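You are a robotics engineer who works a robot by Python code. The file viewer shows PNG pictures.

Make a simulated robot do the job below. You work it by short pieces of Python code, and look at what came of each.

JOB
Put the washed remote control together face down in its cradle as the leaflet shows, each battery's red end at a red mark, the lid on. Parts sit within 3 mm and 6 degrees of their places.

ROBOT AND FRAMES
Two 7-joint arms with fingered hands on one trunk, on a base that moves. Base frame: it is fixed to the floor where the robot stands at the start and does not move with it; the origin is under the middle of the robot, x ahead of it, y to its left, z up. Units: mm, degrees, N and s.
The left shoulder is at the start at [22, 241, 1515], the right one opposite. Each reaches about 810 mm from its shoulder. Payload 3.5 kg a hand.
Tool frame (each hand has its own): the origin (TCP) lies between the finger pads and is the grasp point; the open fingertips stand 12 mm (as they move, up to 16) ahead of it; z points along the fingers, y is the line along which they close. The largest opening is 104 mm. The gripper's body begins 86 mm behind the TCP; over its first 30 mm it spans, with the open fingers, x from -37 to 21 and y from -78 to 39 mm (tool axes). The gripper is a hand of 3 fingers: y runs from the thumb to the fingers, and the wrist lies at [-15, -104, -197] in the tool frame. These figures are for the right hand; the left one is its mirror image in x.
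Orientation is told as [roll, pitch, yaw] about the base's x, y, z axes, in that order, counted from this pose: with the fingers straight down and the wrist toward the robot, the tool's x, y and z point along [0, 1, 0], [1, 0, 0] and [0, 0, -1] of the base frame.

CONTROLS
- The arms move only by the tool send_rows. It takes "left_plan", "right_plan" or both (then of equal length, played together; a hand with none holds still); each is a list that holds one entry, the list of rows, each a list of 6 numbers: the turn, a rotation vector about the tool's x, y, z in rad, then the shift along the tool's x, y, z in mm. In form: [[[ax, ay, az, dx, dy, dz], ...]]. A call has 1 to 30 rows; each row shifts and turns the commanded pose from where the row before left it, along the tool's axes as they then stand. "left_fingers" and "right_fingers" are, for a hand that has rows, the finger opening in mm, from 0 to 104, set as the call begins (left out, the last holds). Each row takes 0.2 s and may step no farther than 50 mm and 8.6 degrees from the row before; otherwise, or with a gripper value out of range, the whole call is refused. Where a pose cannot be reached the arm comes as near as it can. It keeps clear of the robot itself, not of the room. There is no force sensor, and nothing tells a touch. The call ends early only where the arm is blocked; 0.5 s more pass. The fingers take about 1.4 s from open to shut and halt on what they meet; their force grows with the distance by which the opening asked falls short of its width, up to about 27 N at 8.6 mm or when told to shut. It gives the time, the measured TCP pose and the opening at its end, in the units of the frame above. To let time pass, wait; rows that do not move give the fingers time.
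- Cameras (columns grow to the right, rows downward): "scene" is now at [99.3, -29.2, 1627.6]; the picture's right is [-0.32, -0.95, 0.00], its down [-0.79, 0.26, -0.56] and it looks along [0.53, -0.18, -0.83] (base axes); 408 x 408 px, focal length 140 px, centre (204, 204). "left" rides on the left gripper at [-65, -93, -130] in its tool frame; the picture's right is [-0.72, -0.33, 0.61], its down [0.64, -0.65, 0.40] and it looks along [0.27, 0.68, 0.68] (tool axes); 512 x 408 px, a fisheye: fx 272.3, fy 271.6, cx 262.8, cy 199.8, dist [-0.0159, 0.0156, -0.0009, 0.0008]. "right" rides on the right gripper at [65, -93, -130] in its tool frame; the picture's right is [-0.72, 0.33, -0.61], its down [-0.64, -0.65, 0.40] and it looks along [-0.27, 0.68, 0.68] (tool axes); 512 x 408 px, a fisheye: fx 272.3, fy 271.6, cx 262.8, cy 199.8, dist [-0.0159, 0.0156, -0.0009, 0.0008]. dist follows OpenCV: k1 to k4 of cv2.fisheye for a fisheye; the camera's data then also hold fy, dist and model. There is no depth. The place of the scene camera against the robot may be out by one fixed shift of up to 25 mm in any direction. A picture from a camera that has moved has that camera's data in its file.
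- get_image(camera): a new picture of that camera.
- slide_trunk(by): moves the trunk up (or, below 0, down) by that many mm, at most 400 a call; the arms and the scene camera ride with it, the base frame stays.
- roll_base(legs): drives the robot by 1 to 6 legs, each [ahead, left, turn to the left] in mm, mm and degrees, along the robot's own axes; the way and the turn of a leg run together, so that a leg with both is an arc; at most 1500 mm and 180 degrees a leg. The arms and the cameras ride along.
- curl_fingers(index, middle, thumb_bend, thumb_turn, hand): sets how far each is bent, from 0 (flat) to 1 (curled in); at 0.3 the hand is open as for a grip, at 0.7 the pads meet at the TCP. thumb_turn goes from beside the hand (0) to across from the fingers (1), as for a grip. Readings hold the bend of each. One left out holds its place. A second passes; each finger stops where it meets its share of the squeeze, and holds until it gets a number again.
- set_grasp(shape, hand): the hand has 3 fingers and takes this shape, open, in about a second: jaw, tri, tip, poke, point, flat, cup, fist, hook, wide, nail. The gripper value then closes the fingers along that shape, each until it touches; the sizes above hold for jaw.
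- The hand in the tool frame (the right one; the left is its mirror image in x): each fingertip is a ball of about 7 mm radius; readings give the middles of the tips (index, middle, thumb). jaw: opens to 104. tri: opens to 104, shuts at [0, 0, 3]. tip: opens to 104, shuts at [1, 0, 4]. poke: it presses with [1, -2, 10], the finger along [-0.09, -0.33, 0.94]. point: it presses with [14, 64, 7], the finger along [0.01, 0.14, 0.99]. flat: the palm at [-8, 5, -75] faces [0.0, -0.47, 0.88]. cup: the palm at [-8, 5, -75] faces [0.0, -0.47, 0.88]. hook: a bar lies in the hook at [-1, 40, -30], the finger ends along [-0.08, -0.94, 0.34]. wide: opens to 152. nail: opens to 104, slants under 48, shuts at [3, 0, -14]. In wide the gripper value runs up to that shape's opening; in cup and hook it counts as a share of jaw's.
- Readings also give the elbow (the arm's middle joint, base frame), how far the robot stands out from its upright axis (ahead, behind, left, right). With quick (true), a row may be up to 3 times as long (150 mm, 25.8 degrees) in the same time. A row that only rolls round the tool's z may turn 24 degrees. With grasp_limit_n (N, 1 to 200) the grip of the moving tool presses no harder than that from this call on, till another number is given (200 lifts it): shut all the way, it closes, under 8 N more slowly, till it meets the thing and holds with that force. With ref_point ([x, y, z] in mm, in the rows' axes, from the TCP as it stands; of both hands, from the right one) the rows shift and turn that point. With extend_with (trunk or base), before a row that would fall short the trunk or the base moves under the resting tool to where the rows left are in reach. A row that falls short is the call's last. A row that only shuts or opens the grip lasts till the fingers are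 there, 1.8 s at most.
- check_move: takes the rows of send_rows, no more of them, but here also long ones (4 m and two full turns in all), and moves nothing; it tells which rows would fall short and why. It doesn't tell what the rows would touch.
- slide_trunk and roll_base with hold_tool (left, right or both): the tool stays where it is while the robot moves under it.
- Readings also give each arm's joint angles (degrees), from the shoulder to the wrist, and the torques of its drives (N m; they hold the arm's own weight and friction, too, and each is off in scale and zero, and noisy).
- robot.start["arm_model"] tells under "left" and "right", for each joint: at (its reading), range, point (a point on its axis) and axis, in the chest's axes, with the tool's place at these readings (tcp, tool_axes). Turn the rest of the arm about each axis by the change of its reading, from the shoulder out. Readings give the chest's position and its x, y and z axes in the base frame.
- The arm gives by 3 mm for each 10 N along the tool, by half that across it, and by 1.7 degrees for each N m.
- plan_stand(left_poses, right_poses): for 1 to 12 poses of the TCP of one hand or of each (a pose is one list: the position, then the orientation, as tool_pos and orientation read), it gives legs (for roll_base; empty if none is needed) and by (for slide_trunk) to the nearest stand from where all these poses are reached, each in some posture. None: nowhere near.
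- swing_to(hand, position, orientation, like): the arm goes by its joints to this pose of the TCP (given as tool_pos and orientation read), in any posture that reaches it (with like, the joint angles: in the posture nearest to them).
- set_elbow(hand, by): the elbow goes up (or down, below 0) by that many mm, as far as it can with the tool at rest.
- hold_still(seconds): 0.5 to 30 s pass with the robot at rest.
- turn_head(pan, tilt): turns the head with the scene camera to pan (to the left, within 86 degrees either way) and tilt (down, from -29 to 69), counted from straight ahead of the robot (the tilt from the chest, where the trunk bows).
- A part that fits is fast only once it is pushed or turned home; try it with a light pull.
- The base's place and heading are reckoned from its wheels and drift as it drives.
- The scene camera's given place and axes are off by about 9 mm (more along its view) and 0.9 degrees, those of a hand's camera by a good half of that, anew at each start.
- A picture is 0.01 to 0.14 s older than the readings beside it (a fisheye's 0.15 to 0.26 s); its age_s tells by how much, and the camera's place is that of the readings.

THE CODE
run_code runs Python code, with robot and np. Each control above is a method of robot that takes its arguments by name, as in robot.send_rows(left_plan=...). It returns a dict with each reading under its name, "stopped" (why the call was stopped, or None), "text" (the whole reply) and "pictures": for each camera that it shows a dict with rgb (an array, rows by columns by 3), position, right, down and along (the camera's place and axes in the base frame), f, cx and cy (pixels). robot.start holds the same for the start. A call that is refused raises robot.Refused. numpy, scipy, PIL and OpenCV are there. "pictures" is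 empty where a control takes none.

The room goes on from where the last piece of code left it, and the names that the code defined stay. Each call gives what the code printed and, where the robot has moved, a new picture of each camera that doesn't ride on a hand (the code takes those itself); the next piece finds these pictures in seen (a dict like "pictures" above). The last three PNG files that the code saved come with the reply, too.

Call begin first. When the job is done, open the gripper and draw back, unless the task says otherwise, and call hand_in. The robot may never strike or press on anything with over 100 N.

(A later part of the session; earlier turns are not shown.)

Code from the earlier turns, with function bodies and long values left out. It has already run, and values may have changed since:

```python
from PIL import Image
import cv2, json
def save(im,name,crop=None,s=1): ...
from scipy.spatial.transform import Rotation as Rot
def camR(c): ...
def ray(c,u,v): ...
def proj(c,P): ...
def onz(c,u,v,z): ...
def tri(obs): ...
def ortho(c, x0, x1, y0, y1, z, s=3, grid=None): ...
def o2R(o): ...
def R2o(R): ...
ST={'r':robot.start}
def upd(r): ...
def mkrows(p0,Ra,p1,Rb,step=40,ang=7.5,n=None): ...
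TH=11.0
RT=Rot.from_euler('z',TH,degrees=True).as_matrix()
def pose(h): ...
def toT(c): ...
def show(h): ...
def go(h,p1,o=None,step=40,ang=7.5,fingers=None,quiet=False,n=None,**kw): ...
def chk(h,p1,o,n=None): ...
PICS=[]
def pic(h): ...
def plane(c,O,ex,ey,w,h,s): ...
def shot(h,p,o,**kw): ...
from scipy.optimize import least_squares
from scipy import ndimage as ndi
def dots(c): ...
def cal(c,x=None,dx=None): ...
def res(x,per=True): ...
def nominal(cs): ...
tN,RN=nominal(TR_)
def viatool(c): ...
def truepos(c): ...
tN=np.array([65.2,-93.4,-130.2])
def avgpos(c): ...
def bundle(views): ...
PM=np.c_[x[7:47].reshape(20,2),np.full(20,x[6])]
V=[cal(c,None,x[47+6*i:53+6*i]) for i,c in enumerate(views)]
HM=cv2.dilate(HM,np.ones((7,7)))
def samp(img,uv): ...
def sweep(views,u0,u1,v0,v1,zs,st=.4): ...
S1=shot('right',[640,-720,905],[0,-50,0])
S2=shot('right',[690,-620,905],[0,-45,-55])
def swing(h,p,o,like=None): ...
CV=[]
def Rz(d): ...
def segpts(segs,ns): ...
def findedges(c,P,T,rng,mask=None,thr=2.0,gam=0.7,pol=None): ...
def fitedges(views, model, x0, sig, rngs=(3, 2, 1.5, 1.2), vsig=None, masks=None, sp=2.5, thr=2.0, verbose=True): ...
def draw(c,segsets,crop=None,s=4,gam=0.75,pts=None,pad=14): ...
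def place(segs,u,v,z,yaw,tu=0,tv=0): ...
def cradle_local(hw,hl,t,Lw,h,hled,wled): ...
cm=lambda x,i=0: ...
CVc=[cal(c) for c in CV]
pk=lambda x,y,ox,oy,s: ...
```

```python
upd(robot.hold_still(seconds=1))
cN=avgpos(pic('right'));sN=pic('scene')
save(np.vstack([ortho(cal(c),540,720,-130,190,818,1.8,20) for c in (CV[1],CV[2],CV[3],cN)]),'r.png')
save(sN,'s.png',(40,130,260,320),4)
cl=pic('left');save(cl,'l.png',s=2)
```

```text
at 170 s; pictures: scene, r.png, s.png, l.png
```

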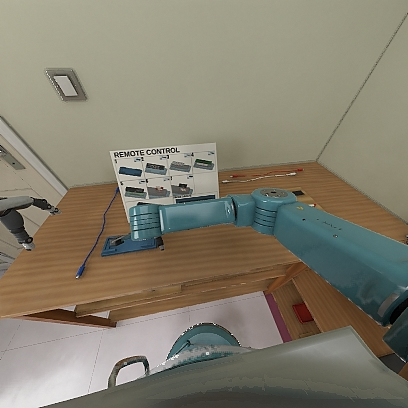

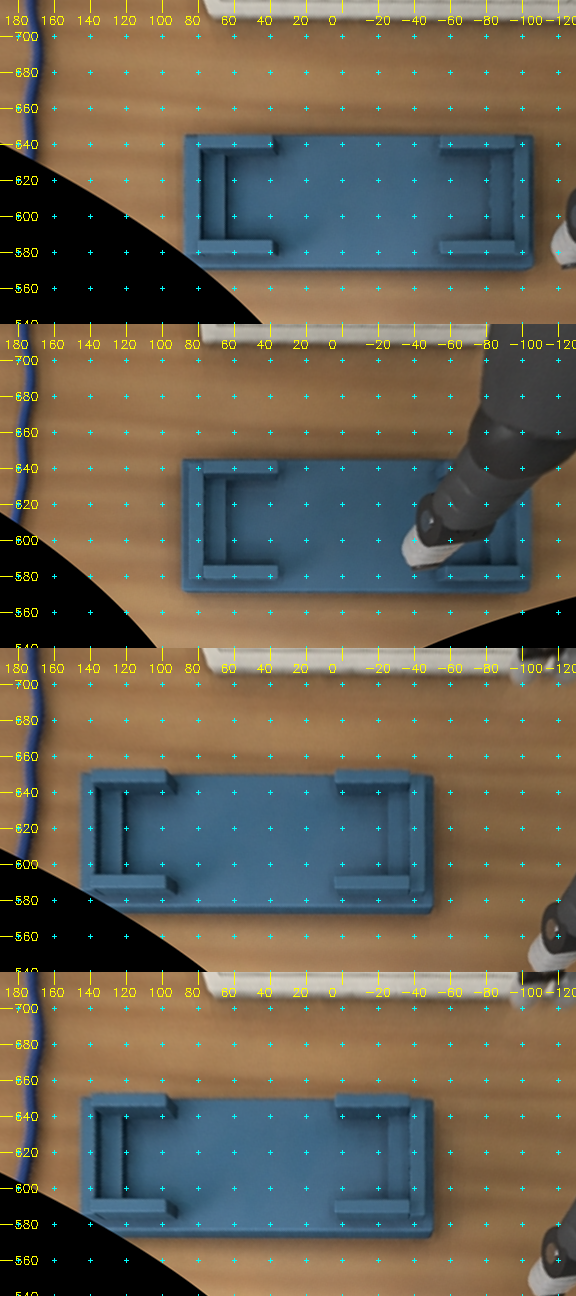

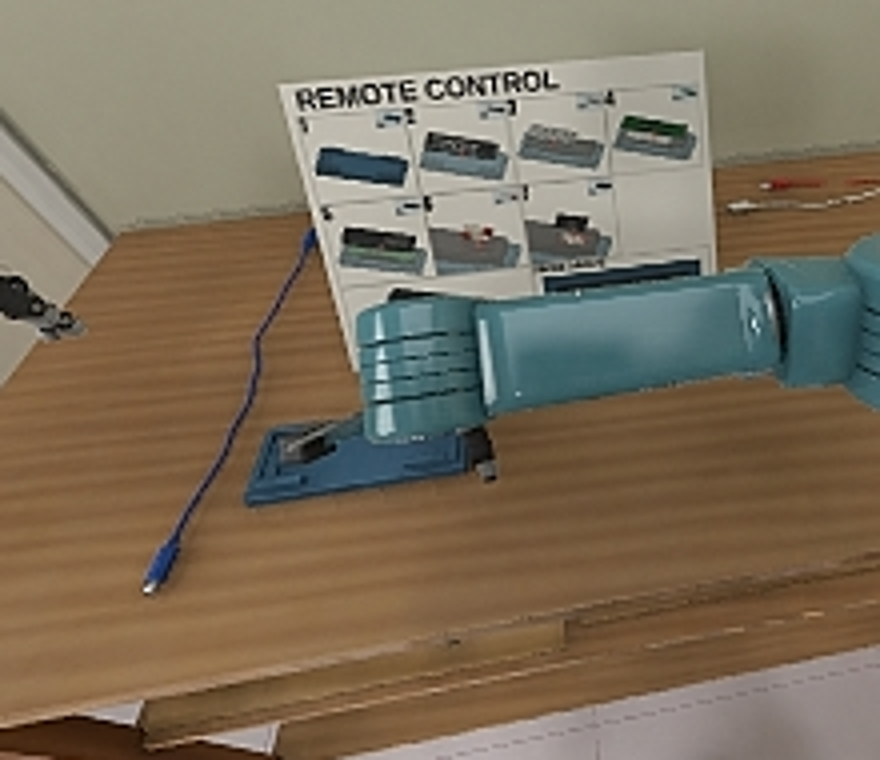

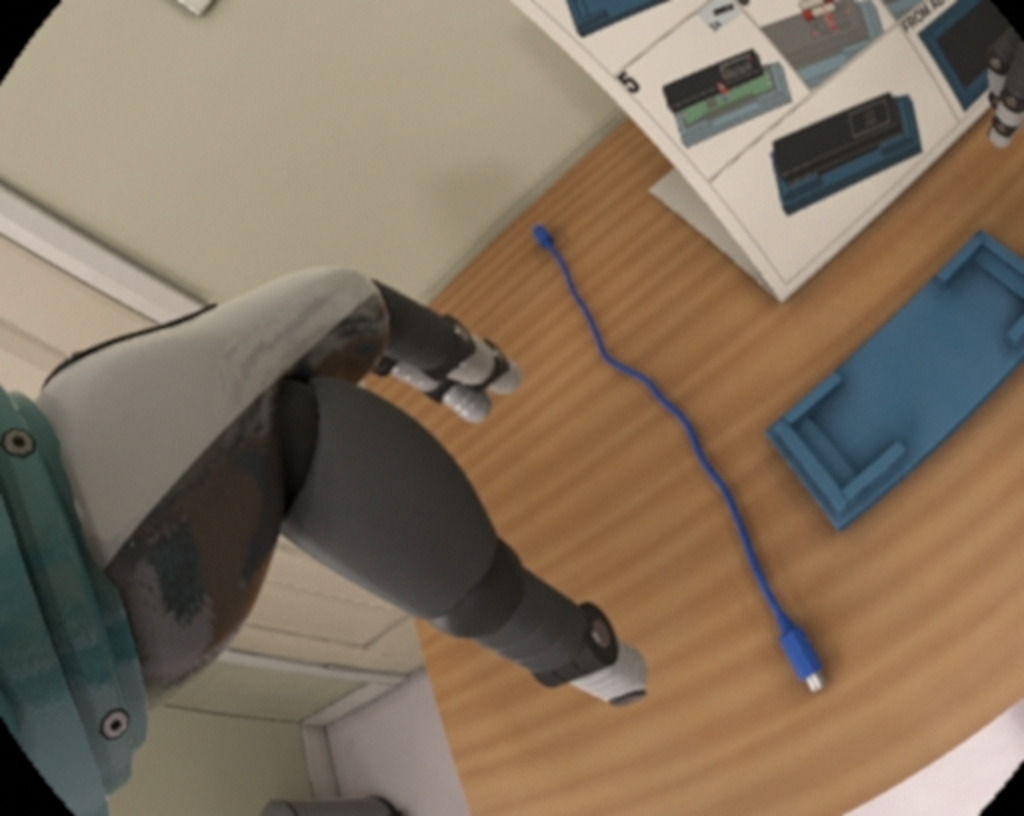

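```python
go('right',[580,-220,920],[0,0,0])
def base():
    x,y,h=ST['r']['robot x, y, heading'];return np.r_[(RT.T@[x,y,0])[:2],h-TH]
def goto_base(u,v,h=0):
    b=base();d=Rz(-b[2])@[u-b[0],v-b[1],0];dh=h-b[2]
    r=upd(robot.roll_base(legs=[[float(d[0]),float(d[1]),float(dh)]]));print('base',base().round(1),r['stopped']);return r
print(base())
goto_base(129,-40)
show('left');show('right')
chk('left',[614,150,900],[0,-40,-70]);chk('left',[600,200,880],[0,-50,-35])
```

```text
right p [ 580.3 -221.6  918.6] o [ 0.2 -0.2  0.1] w 97.9 q [78.5, 25.7, -82.0, 123.7, 36.5, -100.2, 88.8] elb [ 475. -514. 1081.] t 173.1 stopped None
[ 129.32476944 -171.12029105    0.        ]
base [ 1.323e+02 -3.470e+01  1.000e-01] None
left p [596.5 353.  983.4] o [-0.1  0.   0.2] w 103.9 q [24.5, 72.9, -4.6, 122.2, 61.8, -77.1, 32.9] elb [ 254.  491. 1092.] t 175.3 stopped None
right p [580.9 -85.9 918.7] o [ 0.1 -0.1  0.2] w 97.9 q [78.6, 25.6, -82.0, 123.5, 36.5, -100.3, 88.8] elb [ 473. -381. 1081.] t 175.3 stopped None
every row is in reach
every row is in reach
at 177 s; pictures: scene
```

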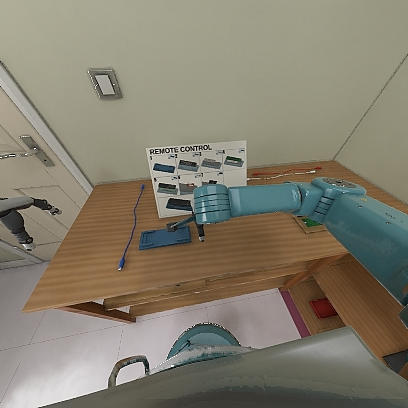

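```python
go('left',[590,260,930],[0,-25,-20],fingers=0)
go('left',[590,230,900],[0,-50,-35])
go('right',[530,70,905],[0,0,35],fingers=44)
def tips(h='right'):
    return np.array(ST['r'][h+'_fingertips'],float)
def still(t=0.5): return upd(robot.hold_still(seconds=t))
def grip(w,h='right',**kw):
    r=upd(robot.send_rows(**{h+'_plan':[[[0]*6]],h+'_fingers':w},**kw));r=still(.6);print('grip',w,'->',r[h+'_width'],r[h+'_fingertips'],r[h+'_bend']);return r
ims=[];
for shp,w in [('jaw',44),('tip',44),('nail',44),('tri',44)]:
    upd(robot.set_grasp(shape=shp,hand='right'));grip(w);c=avgpos(pic('left'));ims.append(c)
save(ims[0],'l.png',s=2)
save(np.vstack([np.hstack([c['rgb'][100:330,282:512] for c in ims[:2]]),np.hstack([c['rgb'][100:330,282:512] for c in ims[2:]])]),'r.png',s=2.5)
```

```text
left p [591.3 260.3 928.6] o [  0.1 -25.2 -20.2] w 62.4 q [-9.1, 58.6, 8.4, 133.5, 43.1, -41.7, 18.8] elb [ 183.  466. 1019.] t 180.3 stopped None
left p [589.2 231.7 899.3] o [ -0.1 -49.9 -34.8] w 14.2 q [-10.4, 70.9, -16.5, 116.8, 48.9, 18.5, 5.9] elb [ 193.  488. 1064.] t 182.1 stopped None
right p [531.   67.7 905.6] o [-0.1 -0.4 34.8] w 41.4 q [79.9, 6.4, -87.6, 111.6, 37.8, -83.3, 69.0] elb [ 494. -280. 1076.] t 184.1 stopped None
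grip 44 -> 44.7 [[6.1, 27.7, 4.7], [-10.6, 29.0, 3.8], [0.0, -29.6, 3.0]] [0.54, 0.53, 0.51, 1.0]
grip 44 -> 44.1 [[0.0, 29.0, 4.1], [-9.6, -2.9, -46.8], [0.3, -30.3, 2.9]] [0.53, 0.93, 0.52, 1.0]
grip 44 -> 43.7 [[0.8, 29.7, -13.7], [-9.6, -2.9, -46.8], [0.8, -29.4, -15.0]] [0.62, 0.93, 0.4, 1.0]
grip 44 -> 43.3 [[8.2, 28.8, 3.1], [-8.9, 29.0, 5.1], [-0.1, -30.4, 2.9]] [0.53, 0.53, 0.53, 1.0]
at 198 s; pictures: scene, l.png, r.png
```

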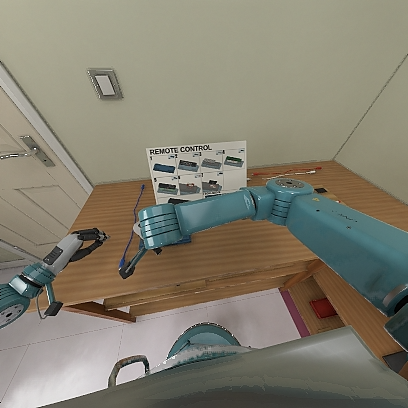

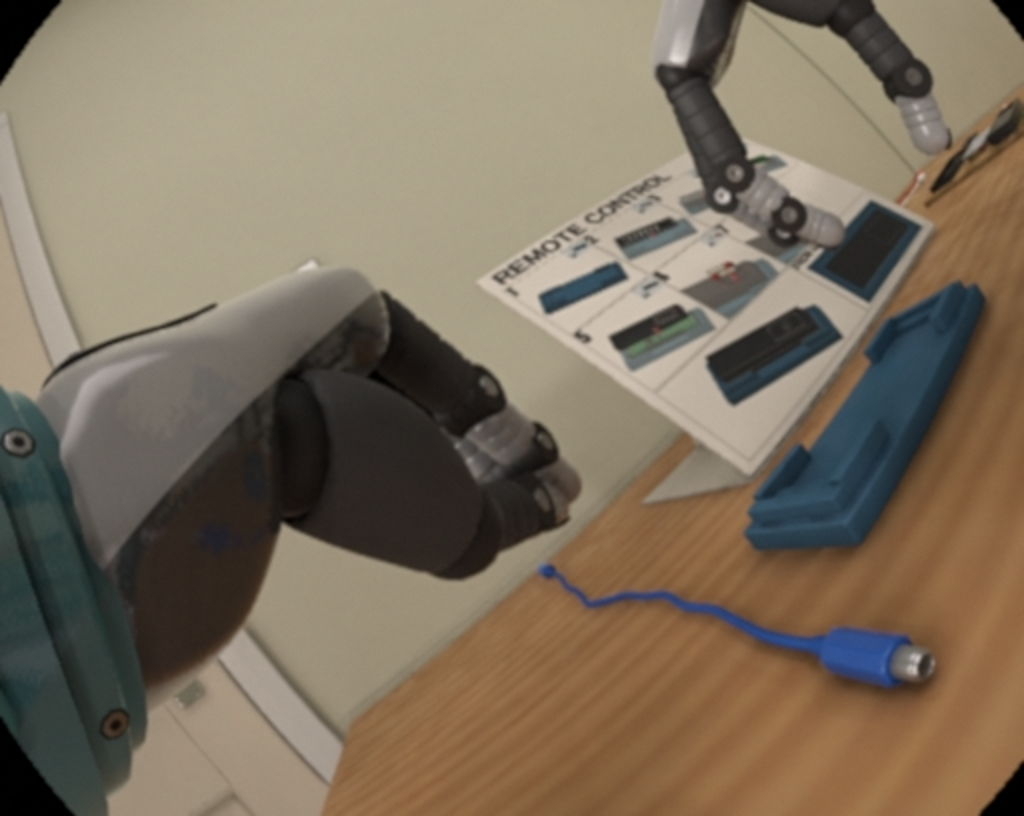

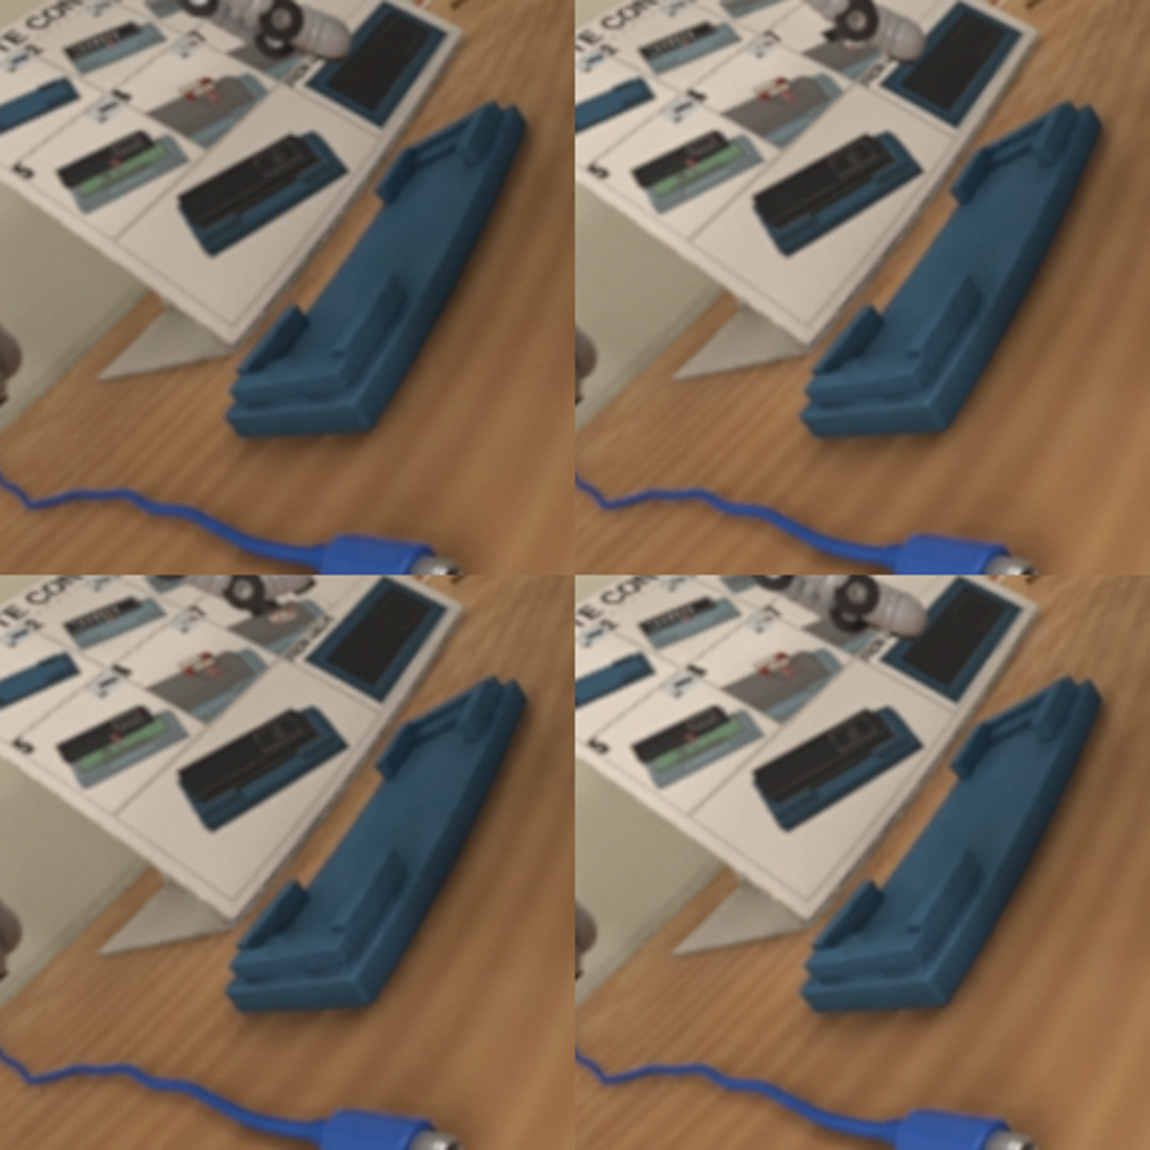

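```python
def toolview(c,tool,y0=-60,y1=60,z0=-60,z1=25,s=5,x=0,tp=None):
    p,Rr=tool;im=plane(c,p+Rr@[x,y1,z0],-Rr[:,1],Rr[:,2],y1-y0,z1-z0,s).copy()
    for y in range(-60,61,10):
        for z in range(-60,30,10): cv2.drawMarker(im,(int((y1-y)*s),int((z-z0)*s)),(0,255,255) if (y and z) else (255,255,0),0,4,1)
    if tp is not None:
        for t in tp: cv2.circle(im,(int((y1-t[1])*s),int((t[2]-z0)*s)),7*s,(255,0,0),1)
    return im
T_=pose('right')
tp=[[[6.1,27.7,4.7],[0,-29.6,3]],[[0,29,4.1],[.3,-30.3,2.9]],[[.8,29.7,-13.7],[.8,-29.4,-15]],[[8.2,28.8,3.1],[0,-30.4,2.9]]]
A=[toolview(c,T_,tp=t) for c,t in zip(ims,tp)]
save(np.vstack([np.hstack(A[:2]),np.hstack(A[2:])]),'r.png')
```

```text
at 198 s; pictures: r.png
```

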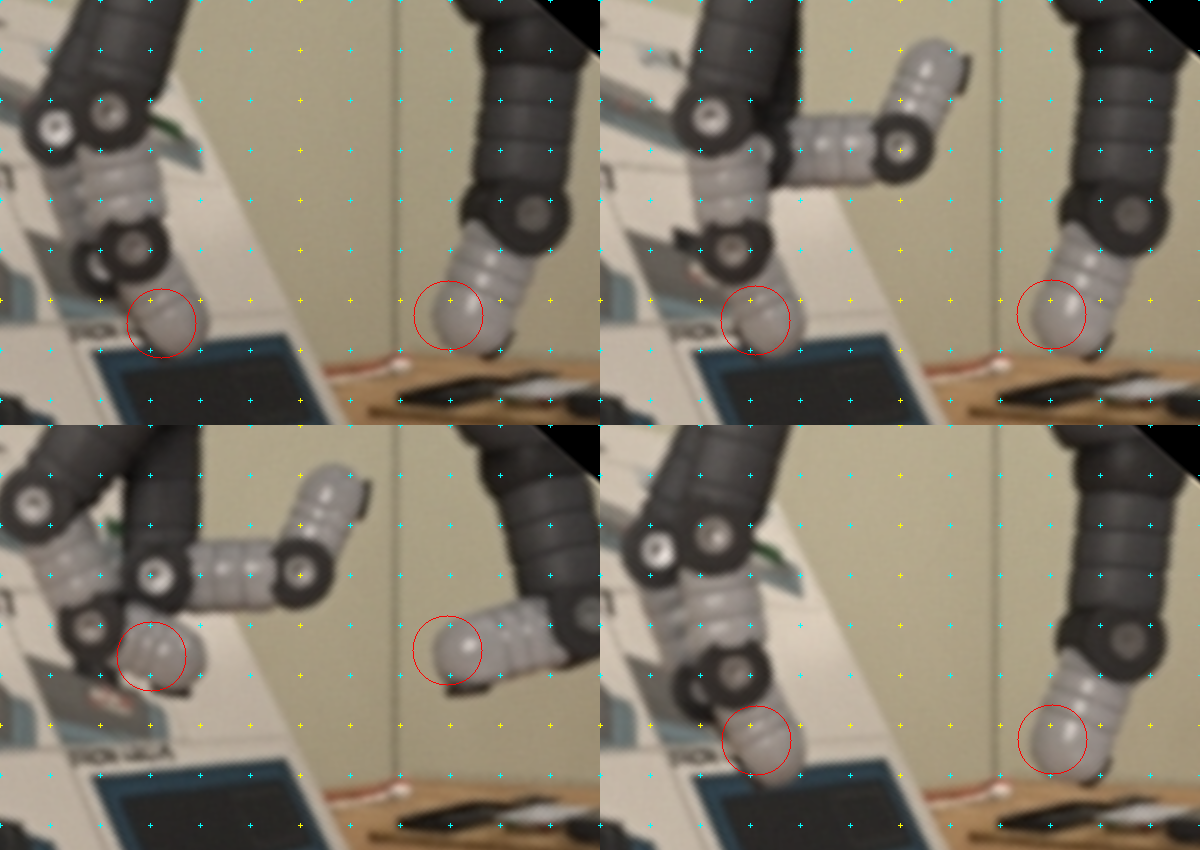

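```python
upd(robot.set_grasp(shape='jaw',hand='right'))
for a,b in [((604,452),(175,347)),((457,671),(90,430)),((436,704),(78,441)),((270,521),(28,357)),((878,935),(274,588)),((1035,1005),(361,645))]:
    print(tri([(CVc[2],*pk(*a,0,130,4)),(CVc[1],*pk(*b,0,0,2))]))
x0=[610,-8,823,0,25,86,7,40,9,5,11]
xc,vv=fitedges(CVc[:3],cm,x0,[5,5,5,2,2,3,2,3,3,3,3],rngs=(4,3,2,1.5,1.2),vsig=(.0006,.6),masks=[HM]*3)
for c,n in zip(vv,'slr'): save(draw(c,[cm(xc)],s=4.5),n+'.png')
```

```text
(array([635.38019052,  36.63653637, 819.99725521]), [array([-0.5,  0.4]), array([ 0.4, -0.3])])
(array([584.75870739,  36.27956234, 821.30515641]), [array([-0.5,  0.3]), array([ 0.4, -0.3])])
(array([577.85317073,  36.27534059, 822.85200083]), [array([-0.2,  0.1]), array([ 0.2, -0.1])])
(array([585.23692699,  76.26587557, 822.05844633]), [array([ 0.4, -0.6]), array([-0.4,  0.4])])
(array([584.0797815 , -54.12311017, 824.35642098]), [array([ 0.1, -0.1]), array([-0.2,  0.1])])
(array([584.50035894, -93.03659321, 826.05960007]), [array([ 0.2, -0.2]), array([-0.3,  0.2])])
fit [ 6.1079e+02 -9.0200e+00  8.2245e+02 -1.1000e-01  2.5040e+01  8.5310e+01
  7.1600e+00  4.0400e+01  1.0370e+01  3.7000e+00  1.1740e+01] sd [0.54 0.37 1.08 0.03 0.13 0.42 0.06 0.22 0.14 0.18 0.09] n/med [(184, 0.07), (186, 0.07), (121, 0.1)]
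at 199 s; pictures: scene, s.png, l.png, r.png
```

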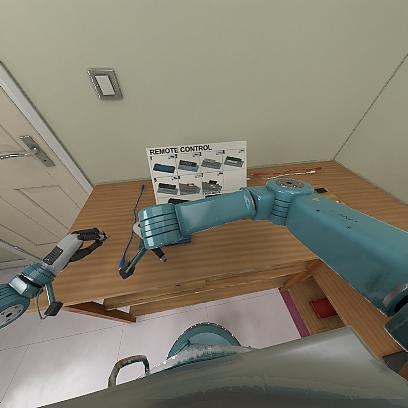

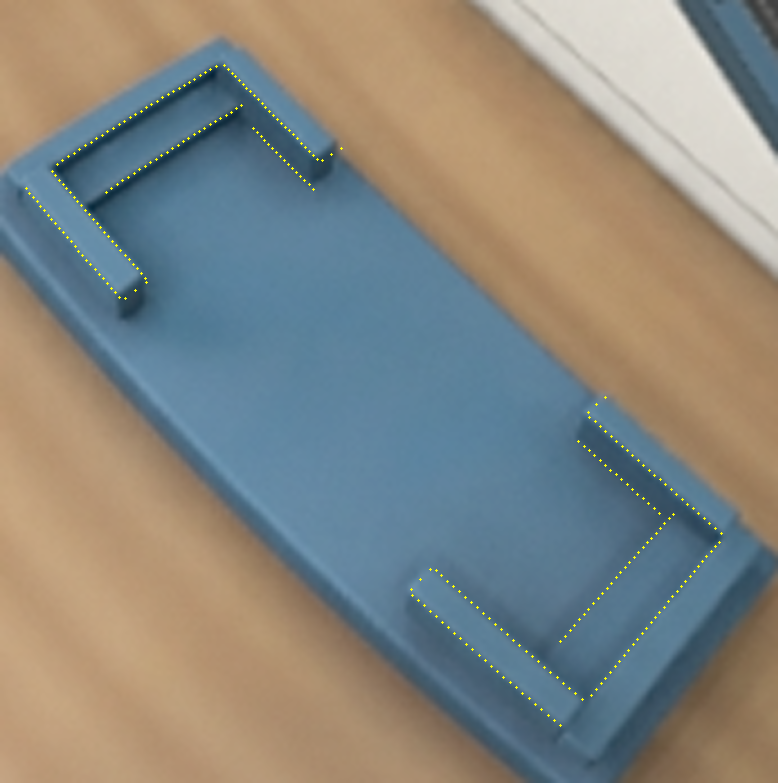

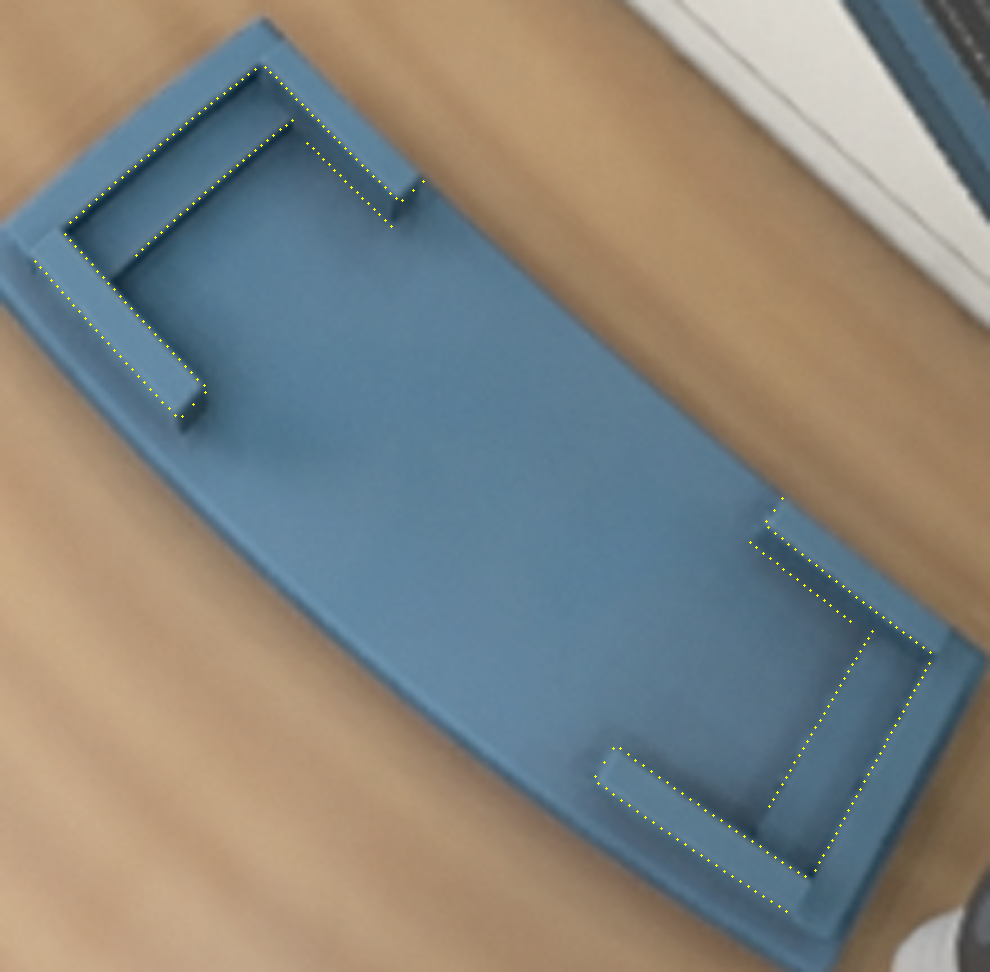

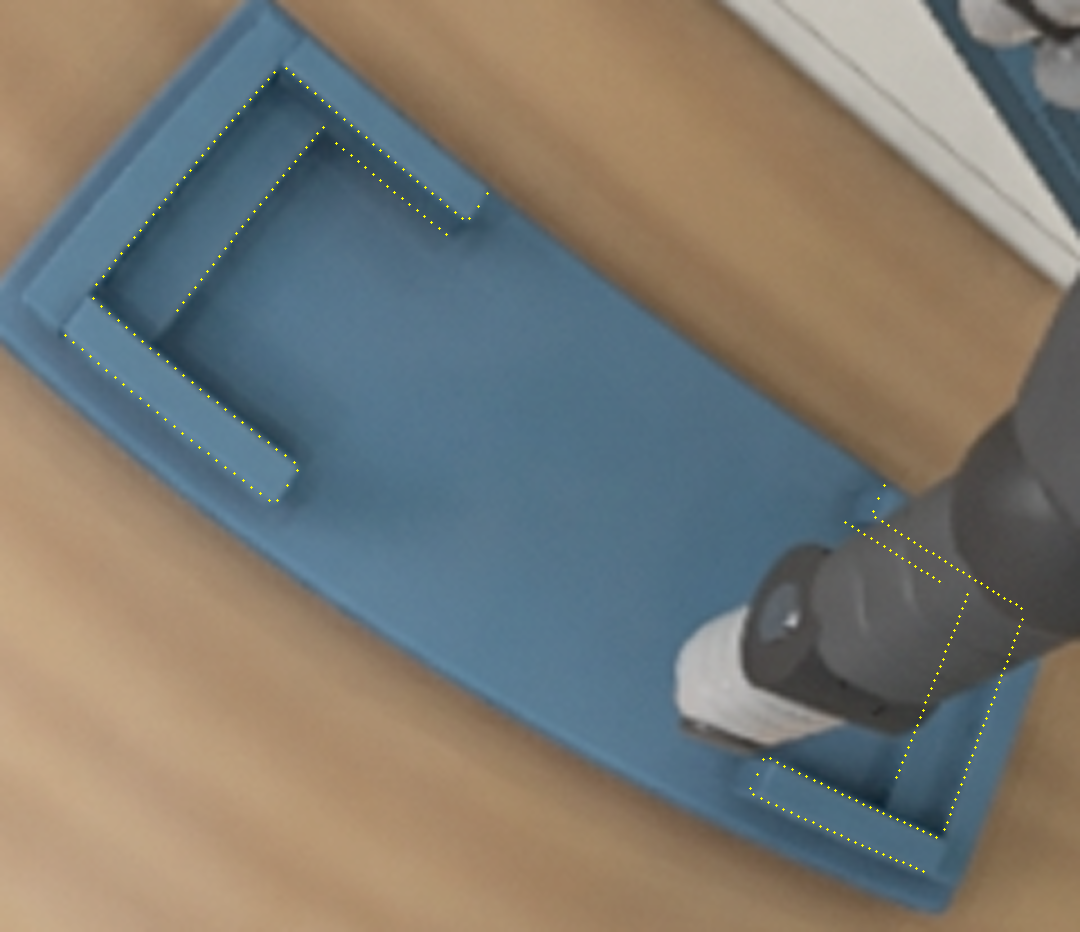

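```python
np.set_printoptions(suppress=True,linewidth=200)
def refine(c):
    y=truepos(c);return cal(c,None,y)
S1c,S2c=refine(S1),refine(S2)
def rect(hw,hl,z,c=4,sides='nflr'):
    S=[]
    if 'n' in sides: S.append(((-hw,-hl+c,z),(-hw,hl-c,z)))
    if 'f' in sides: S.append(((hw,-hl+c,z),(hw,hl-c,z)))
    if 'l' in sides: S.append(((-hw+c,hl,z),(hw-c,hl,z)))
    if 'r' in sides: S.append(((-hw+c,-hl,z),(hw-c,-hl,z)))
    return S
box=place(rect(26,88,0),764,-622,815,0.5)
save(draw(V[9],[[]],crop=(50,150,250,325),s=6,gam=.5),'s.png')
save(draw(S2c,[[]],crop=(5,225,235,320),s=6,gam=.5),'l.png')
save(ortho(V[9],725,800,-720,-525,819,7),'r.png');im=np.asarray(Image.open('r.png'));im2=ortho(V[5],725,800,-720,-525,819,7);save(((np.vstack([im,im2])/255)**.5*255),'r.png')
```

```text
at 199 s; pictures: s.png, l.png, r.png
```

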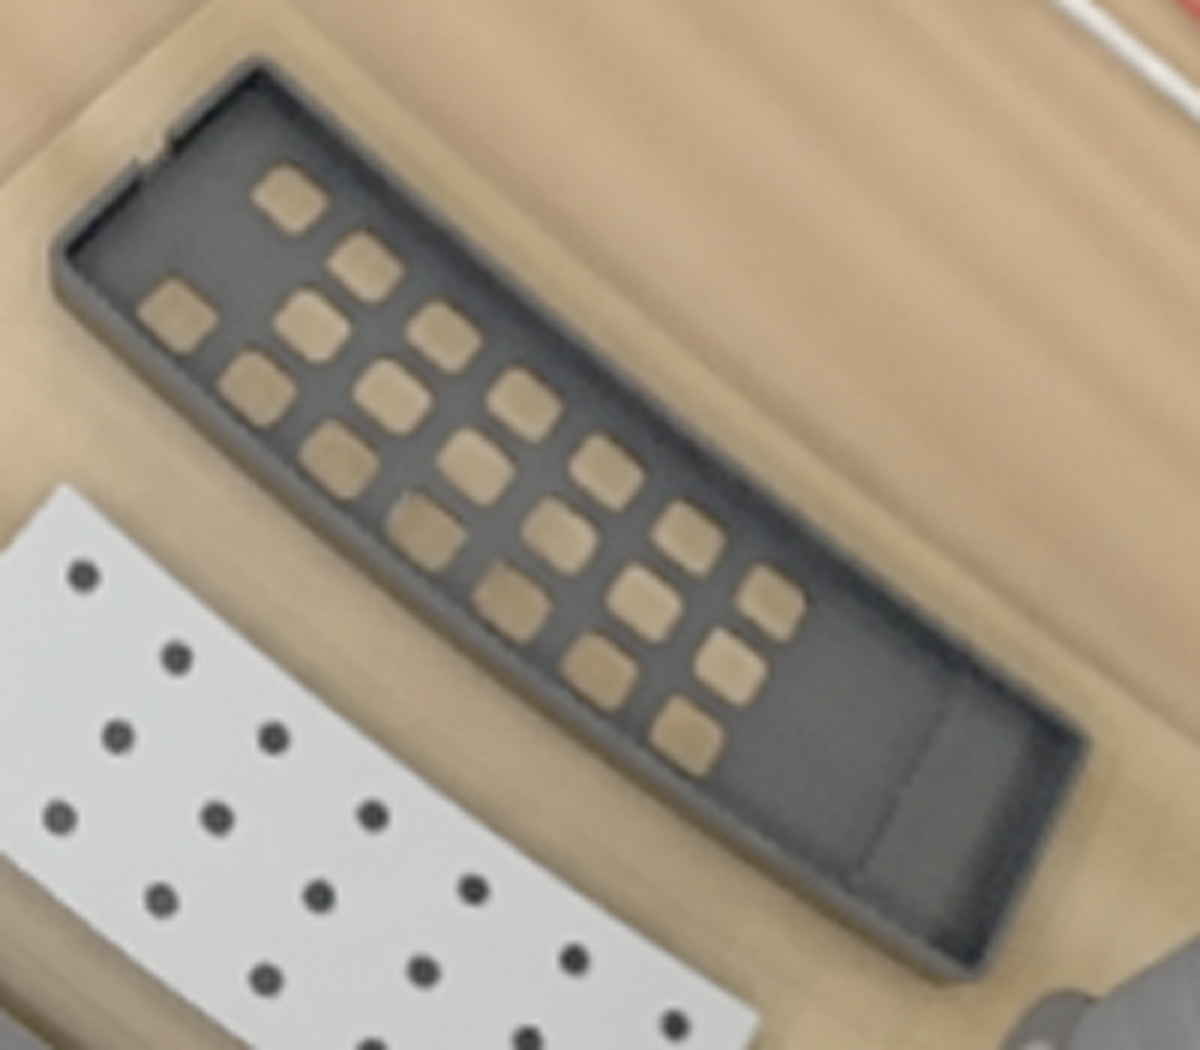

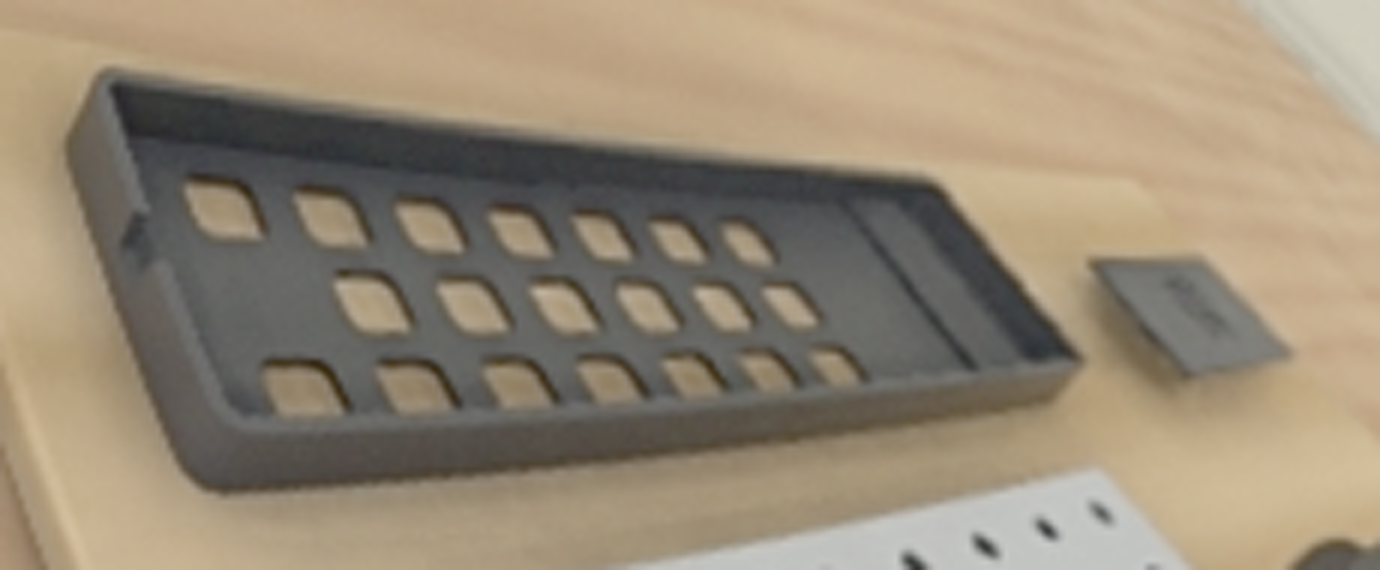

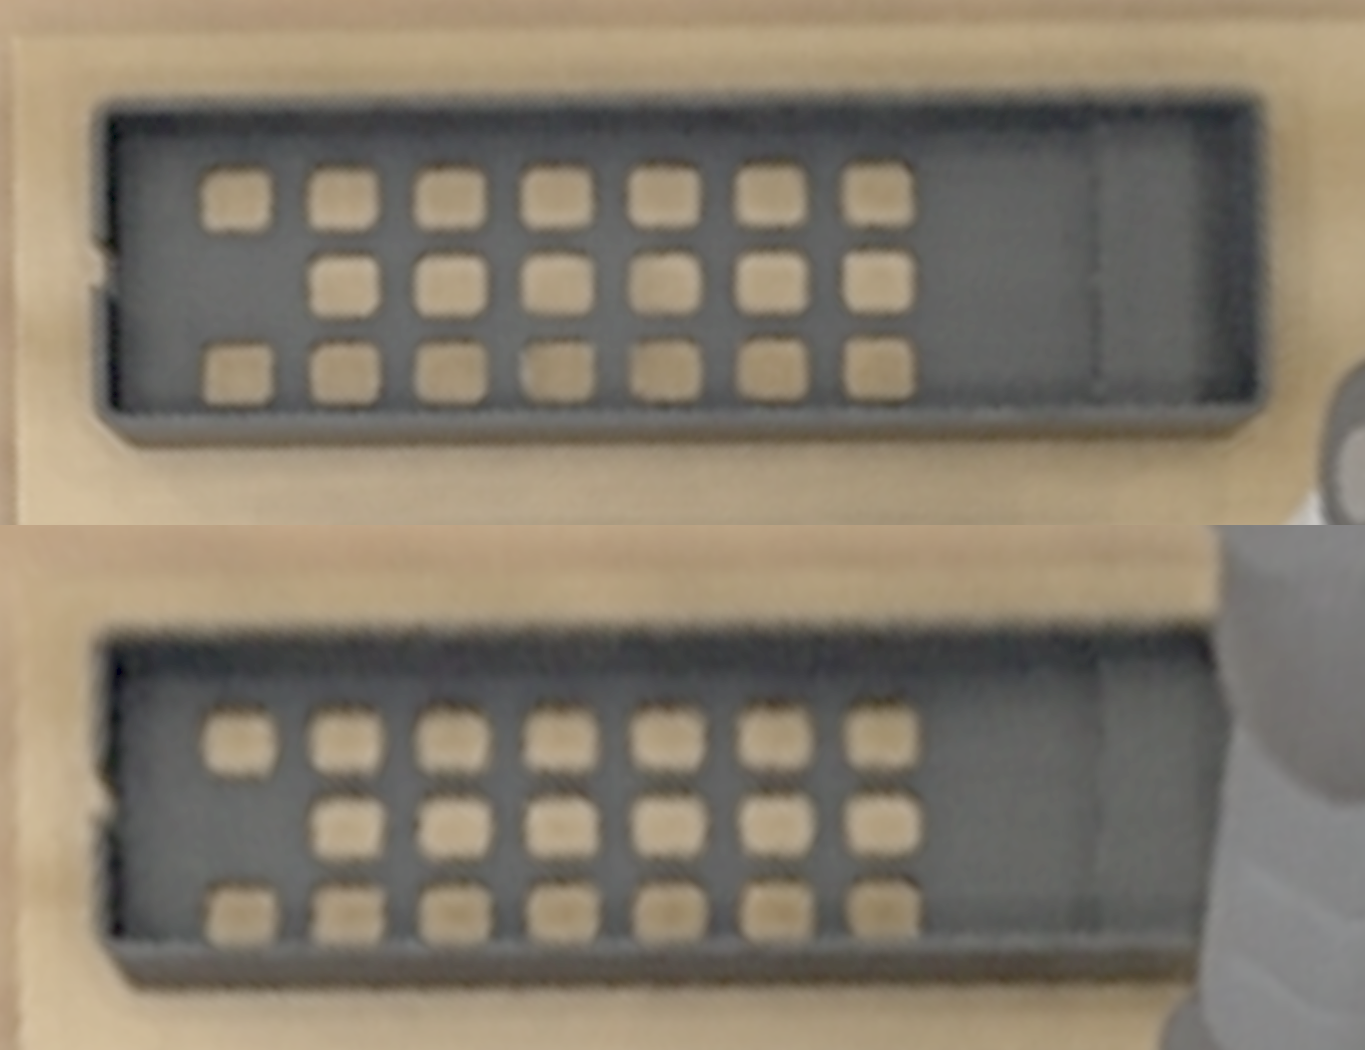

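```python
def camloc(c,ps):
    Rm=Rot.from_euler('xyz',[ps[4] if len(ps)>4 else 0,ps[5] if len(ps)>5 else 0,ps[3]],degrees=True).as_matrix();return Rm.T@(c['position']-np.array(ps[:3]))
def silh(cl,hw,hl,z0,z1,c=4,sides='nflr',hw0=None,hl0=None):
    hw0=hw0 or hw;hl0=hl0 or hl;S=[]
    for sd,out in zip('nflr',(cl[0]<-hw0,cl[0]>hw0,cl[1]>hl0,cl[1]<-hl0)):
        if sd in sides: S+=rect(hw,hl,z0 if out else z1,c,sd)
    return S
def holes(cl,v1,a,b,t,rows=(0,1),cols=range(7)):
    S=[]
    for r_ in rows:
        for k in cols:
            if r_==0 and k==0: continue
            cu,cv=13*r_,v1-16*k
            for sg in (1,-1):
                z=t if (cl[0]-cu)*sg>0 else 0;S.append(((cu+sg*a,cv-1.5,z),(cu+sg*a,cv+1.5,z)))
                z=t if (cl[1]-cv)*sg>0 else 0;S.append(((cu-1.5,cv+sg*b,z),(cu+1.5,cv+sg*b,z)))
    return S
VV=V[:11]+[S1c,S2c]
FS0=[763,-622,808,.5]
def fsm(x,i):
    cl=camloc(VV[i],FS0);S=silh(cl,x[4],x[5],0,x[6],hw0=23,hl0=84)
    if i!=11: S+=holes(cl,x[7],x[8],x[9],x[10])
    S+=rect(x[4]-x[11],x[5]-x[11],x[6],4,'nf')
    return place(S,*x[:4])
xf,_=fitedges(VV,fsm,FS0+[23.5,84,10.5,65,5,5.6,1.5,1.5],[3,3,3,1,2,2,3,3,1,1,1,1],masks=[HM]*13,sp=2.5)
save(draw(VV[9],[fsm(xf,9)],s=6,gam=.5),'s.png');save(draw(VV[12],[fsm(xf,12)],s=6,gam=.5),'l.png')
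# mat
M0=[698,-621.5,820,.5]
def mm(x,i): return place(silh(camloc(VV[i],M0),x[4],x[5],-x[6],0,c=2,hw0=21,hl0=58),*x[:4])
xm,_=fitedges(VV[:11]+VV[11:],mm,M0+[21,58,1.2],[3,3,3,1,2,2,1],masks=[HM]*13);print('dots centre',PM[[0,2,15,19]].mean(0))
B0=[637,-623,808,.5]
def bm(x,i): return place(silh(camloc(VV[i],B0),x[4],x[5],0,x[6],c=6,hw0=24,hl0=85),*x[:4])
xb,_=fitedges(VV[:11],bm,B0+[24,85,17],[3,3,3,1,2,2,3],masks=[HM]*13)
save(draw(VV[3],[bm(xb,3)],s=5,gam=.5),'r.png')
P0_=[575,-622,818.5,.5]
def pm(x,i): return place(silh(camloc(VV[i],P0_),x[4],x[5],-x[6],0,c=2,hw0=21,hl0=81),*x[:4])
xp,_=fitedges(VV[:11],pm,P0_+[21,81.5,1.5],[3,3,3,1,2,2,1],masks=[HM]*13)
L0=[752,-765,817,.5]
def lm(x,i): return place(silh(camloc(VV[i],L0),x[4],x[5],-x[6],0,c=2,hw0=16,hl0=27),*x[:4])
xl,_=fitedges(VV,lm,L0+[16,27,1.5],[3,3,3,1,2,2,1],masks=[HM]*13)
```

```text
fit [ 763.5  -622.3   808.22    0.49   23.74   84.63    9.2    66.04    4.7     5.16    1.76    0.02] sd [0.02 0.02 0.03 0.01 0.02 0.03 0.04 0.03 0.03 0.02 0.07 0.02] n/med [(306, 0.18), (318, 0.09), (295, 0.17), (333, 0.1), (330, 0.1), (267, 0.11), (326, 0.08), (331, 0.15), (334, 0.09), (324, 0.2), (331, 0.08), (281, 0.09), (332, 0.19)]
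fit [ 697.64 -621.38  820.21    0.54   21.     57.94    0.46] sd [0.02 0.02 0.04 0.02 0.02 0.02 0.06] n/med [(93, 0.05), (118, 0.05), (76, 0.08), (118, 0.06), (118, 0.07), (115, 0.06), (118, 0.08), (118, 0.05), (118, 0.06), (118, 0.05), (118, 0.03), (118, 0.21), (76, 0.07)]
dots centre [ 697.78602101 -621.44777051  820.19432875]
fit [ 636.71 -623.73  811.12    0.53   23.98   84.9    14.78] sd [0.01 0.02 0.06 0.01 0.01 0.03 0.08] n/med [(97, 0.08), (152, 0.1), (66, 0.15), (154, 0.07), (129, 0.16), (153, 0.12), (151, 0.09), (146, 0.08), (140, 0.05), (77, 0.09), (131, 0.09)]
fit [ 574.69 -622.34  818.22    0.62   21.27   81.82    0.22] sd [0.01 0.03 0.07 0.01 0.02 0.03 0.19] n/med [(140, 0.14), (104, 0.07), (34, 0.28), (122, 0.12), (134, 0.14), (82, 0.26), (77, 0.07), (123, 0.07), (100, 0.13), (0, 0), (36, 0.04)]
fit [ 751.9  -766.68  817.56    0.55   15.86   26.72    1.88] sd [0.06 0.06 0.1  0.13 0.06 0.06 0.14] n/med [(0, 0), (33, 0.11), (60, 0.1), (37, 0.08), (25, 0.09), (29, 0.11), (18, 0.28), (25, 0.14), (21, 0.11), (0, 0), (0, 0), (31, 0.13), (60, 0.11)]
at 199 s; pictures: s.png, l.png, r.png
```

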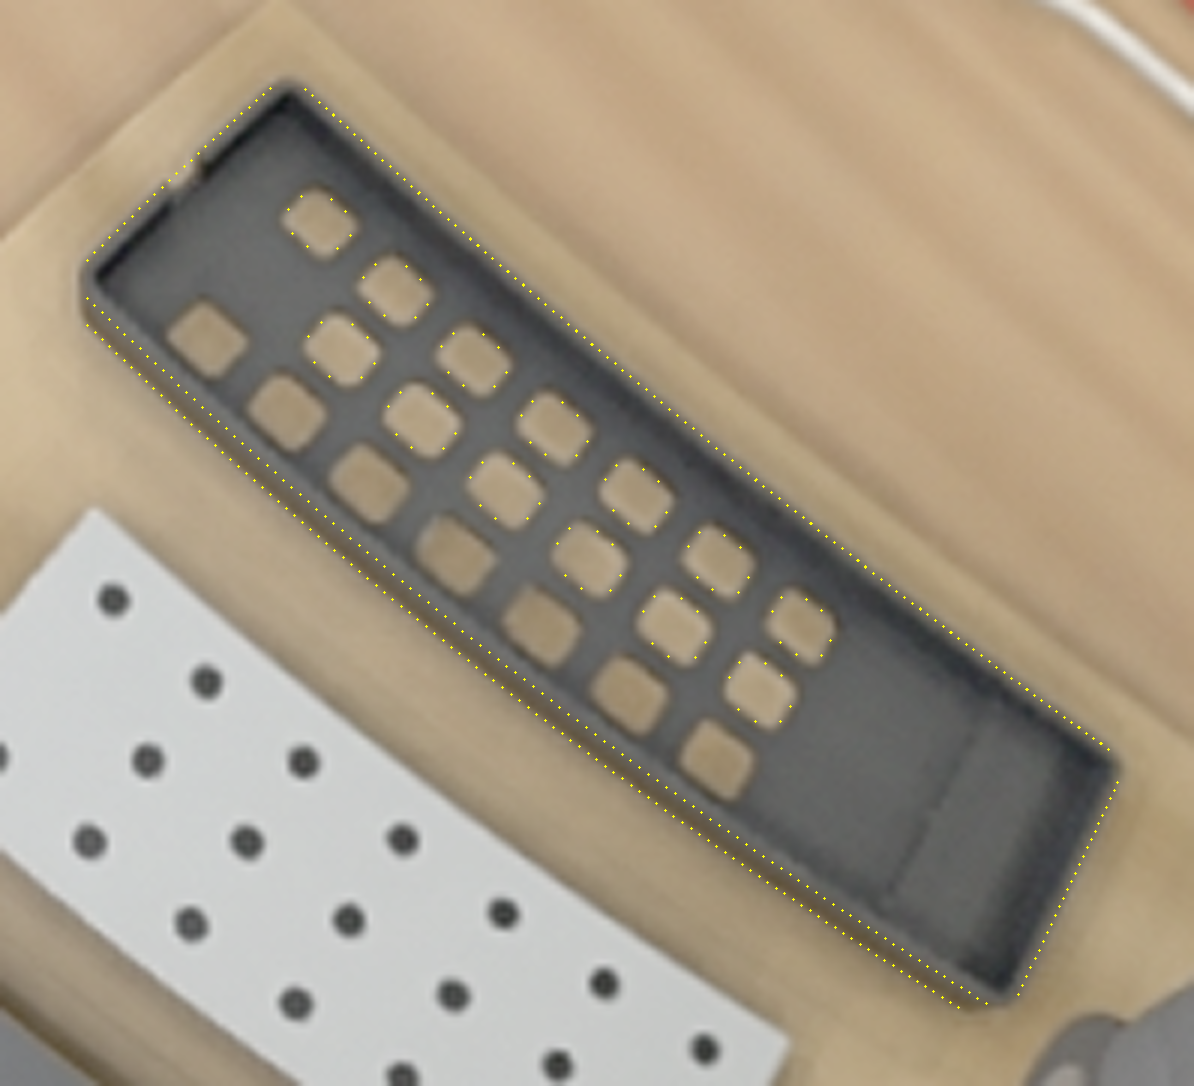

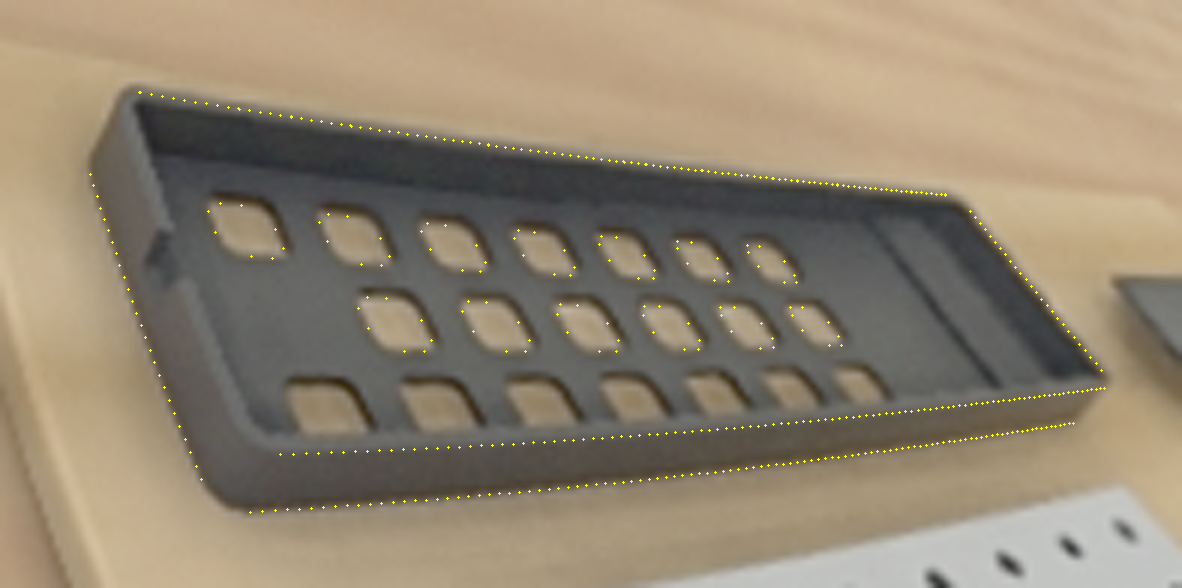

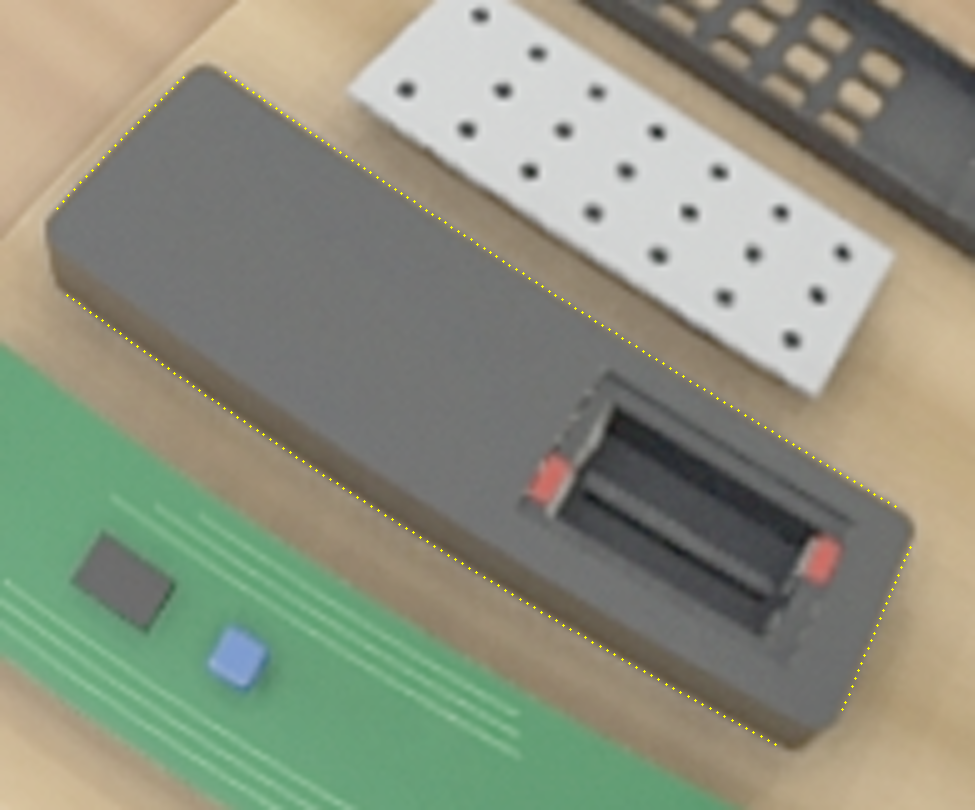

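```python
go('right',[540,-60,900],[0,0,0])
FT=[]
for shp,w in [('jaw',104),('jaw',70),('jaw',44),('jaw',12),('nail',44),('nail',14)]:
    if not FT or shp!=FT[-1][0]: upd(robot.set_grasp(shape=shp,hand='right'))
    grip(w);T=[]
    for k in range(4): still();T.append(tips())
    c=avgpos(pic('right'));FT.append((shp,w,np.mean(T,0),c));print(np.std(T,0).max())
def camtool(x=None):
    c={k:v for k,v in PICS[-1].items() if k in('f','fy','cx','cy','dist','model')};c.update(cam='right',position=tN.copy(),right=RN[:,0],down=RN[:,1],along=RN[:,2]);return cal(c,x)
CT=camtool()
def ballc(c,P,r=7):
    d=P-c['position'];D_=np.linalg.norm(d);d/=D_;a=np.cross(d,[0,0,1.]);a/=np.linalg.norm(a);b=np.cross(d,a);t=np.linspace(0,2*np.pi,36,endpoint=False)[:,None]
    return P+r*(a*np.cos(t)+b*np.sin(t))
def tipim(c,T,crop=(185,165,325,375),s=3.5):
    im=cv2.resize(np.asarray(c['rgb'])[crop[1]:crop[3],crop[0]:crop[2]].astype(np.uint8),None,fx=s,fy=s,interpolation=cv2.INTER_CUBIC)
    for P in T:
        for p in (proj(CT,ballc(CT,P))-crop[:2]+.5)*s-.5: cv2.circle(im,(int(round(p[0])),int(round(p[1]))),1,(255,255,0),-1)
    return im
save(np.hstack([tipim(f[3],f[2]) for f in FT[:3]]),'l.png');save(np.hstack([tipim(f[3],f[2]) for f in FT[3:]]),'r.png')
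```

```text
right p [541.4 -58.  901.5] o [-0.   0.2  0.3] w 99.2 q [75.1, 19.3, -84.8, 125.9, 32.7, -106.6, 94.6] elb [ 477. -347. 1060.] t 200.1 stopped None
grip 104 -> 99.2 [[5.9, 58.3, 2.4], [-10.3, 59.5, 4.2], [0.7, -60.0, 2.4]] [0.3, 0.3, 0.33, 0.97]
0.0
grip 70 -> 70.9 [[5.7, 41.8, 4.2], [-11.1, 42.1, 4.4], [0.6, -43.4, 3.0]] [0.43, 0.43, 0.43, 0.99]
0.0
grip 44 -> 44.1 [[6.1, 29.4, 4.4], [-10.6, 28.1, 3.2], [0.0, -30.4, 3.0]] [0.53, 0.53, 0.53, 1.0]
0.0
grip 12 -> 12.1 [[7.3, 13.3, 3.3], [-11.2, 12.1, 2.9], [0.4, -12.8, 2.7]] [0.65, 0.66, 0.65, 1.0]
0.0
grip 44 -> 43.7 [[0.4, 28.8, -14.4], [-9.3, -5.2, -46.6], [0.5, -30.9, -14.5]] [0.63, 0.93, 0.4, 1.0]
0.0
grip 14 -> 15.2 [[2.8, 15.3, -13.7], [-9.3, -5.2, -46.6], [2.0, -15.2, -14.8]] [0.73, 0.93, 0.5, 1.0]
0.0
at 226 s; pictures: scene, l.png, r.png
```

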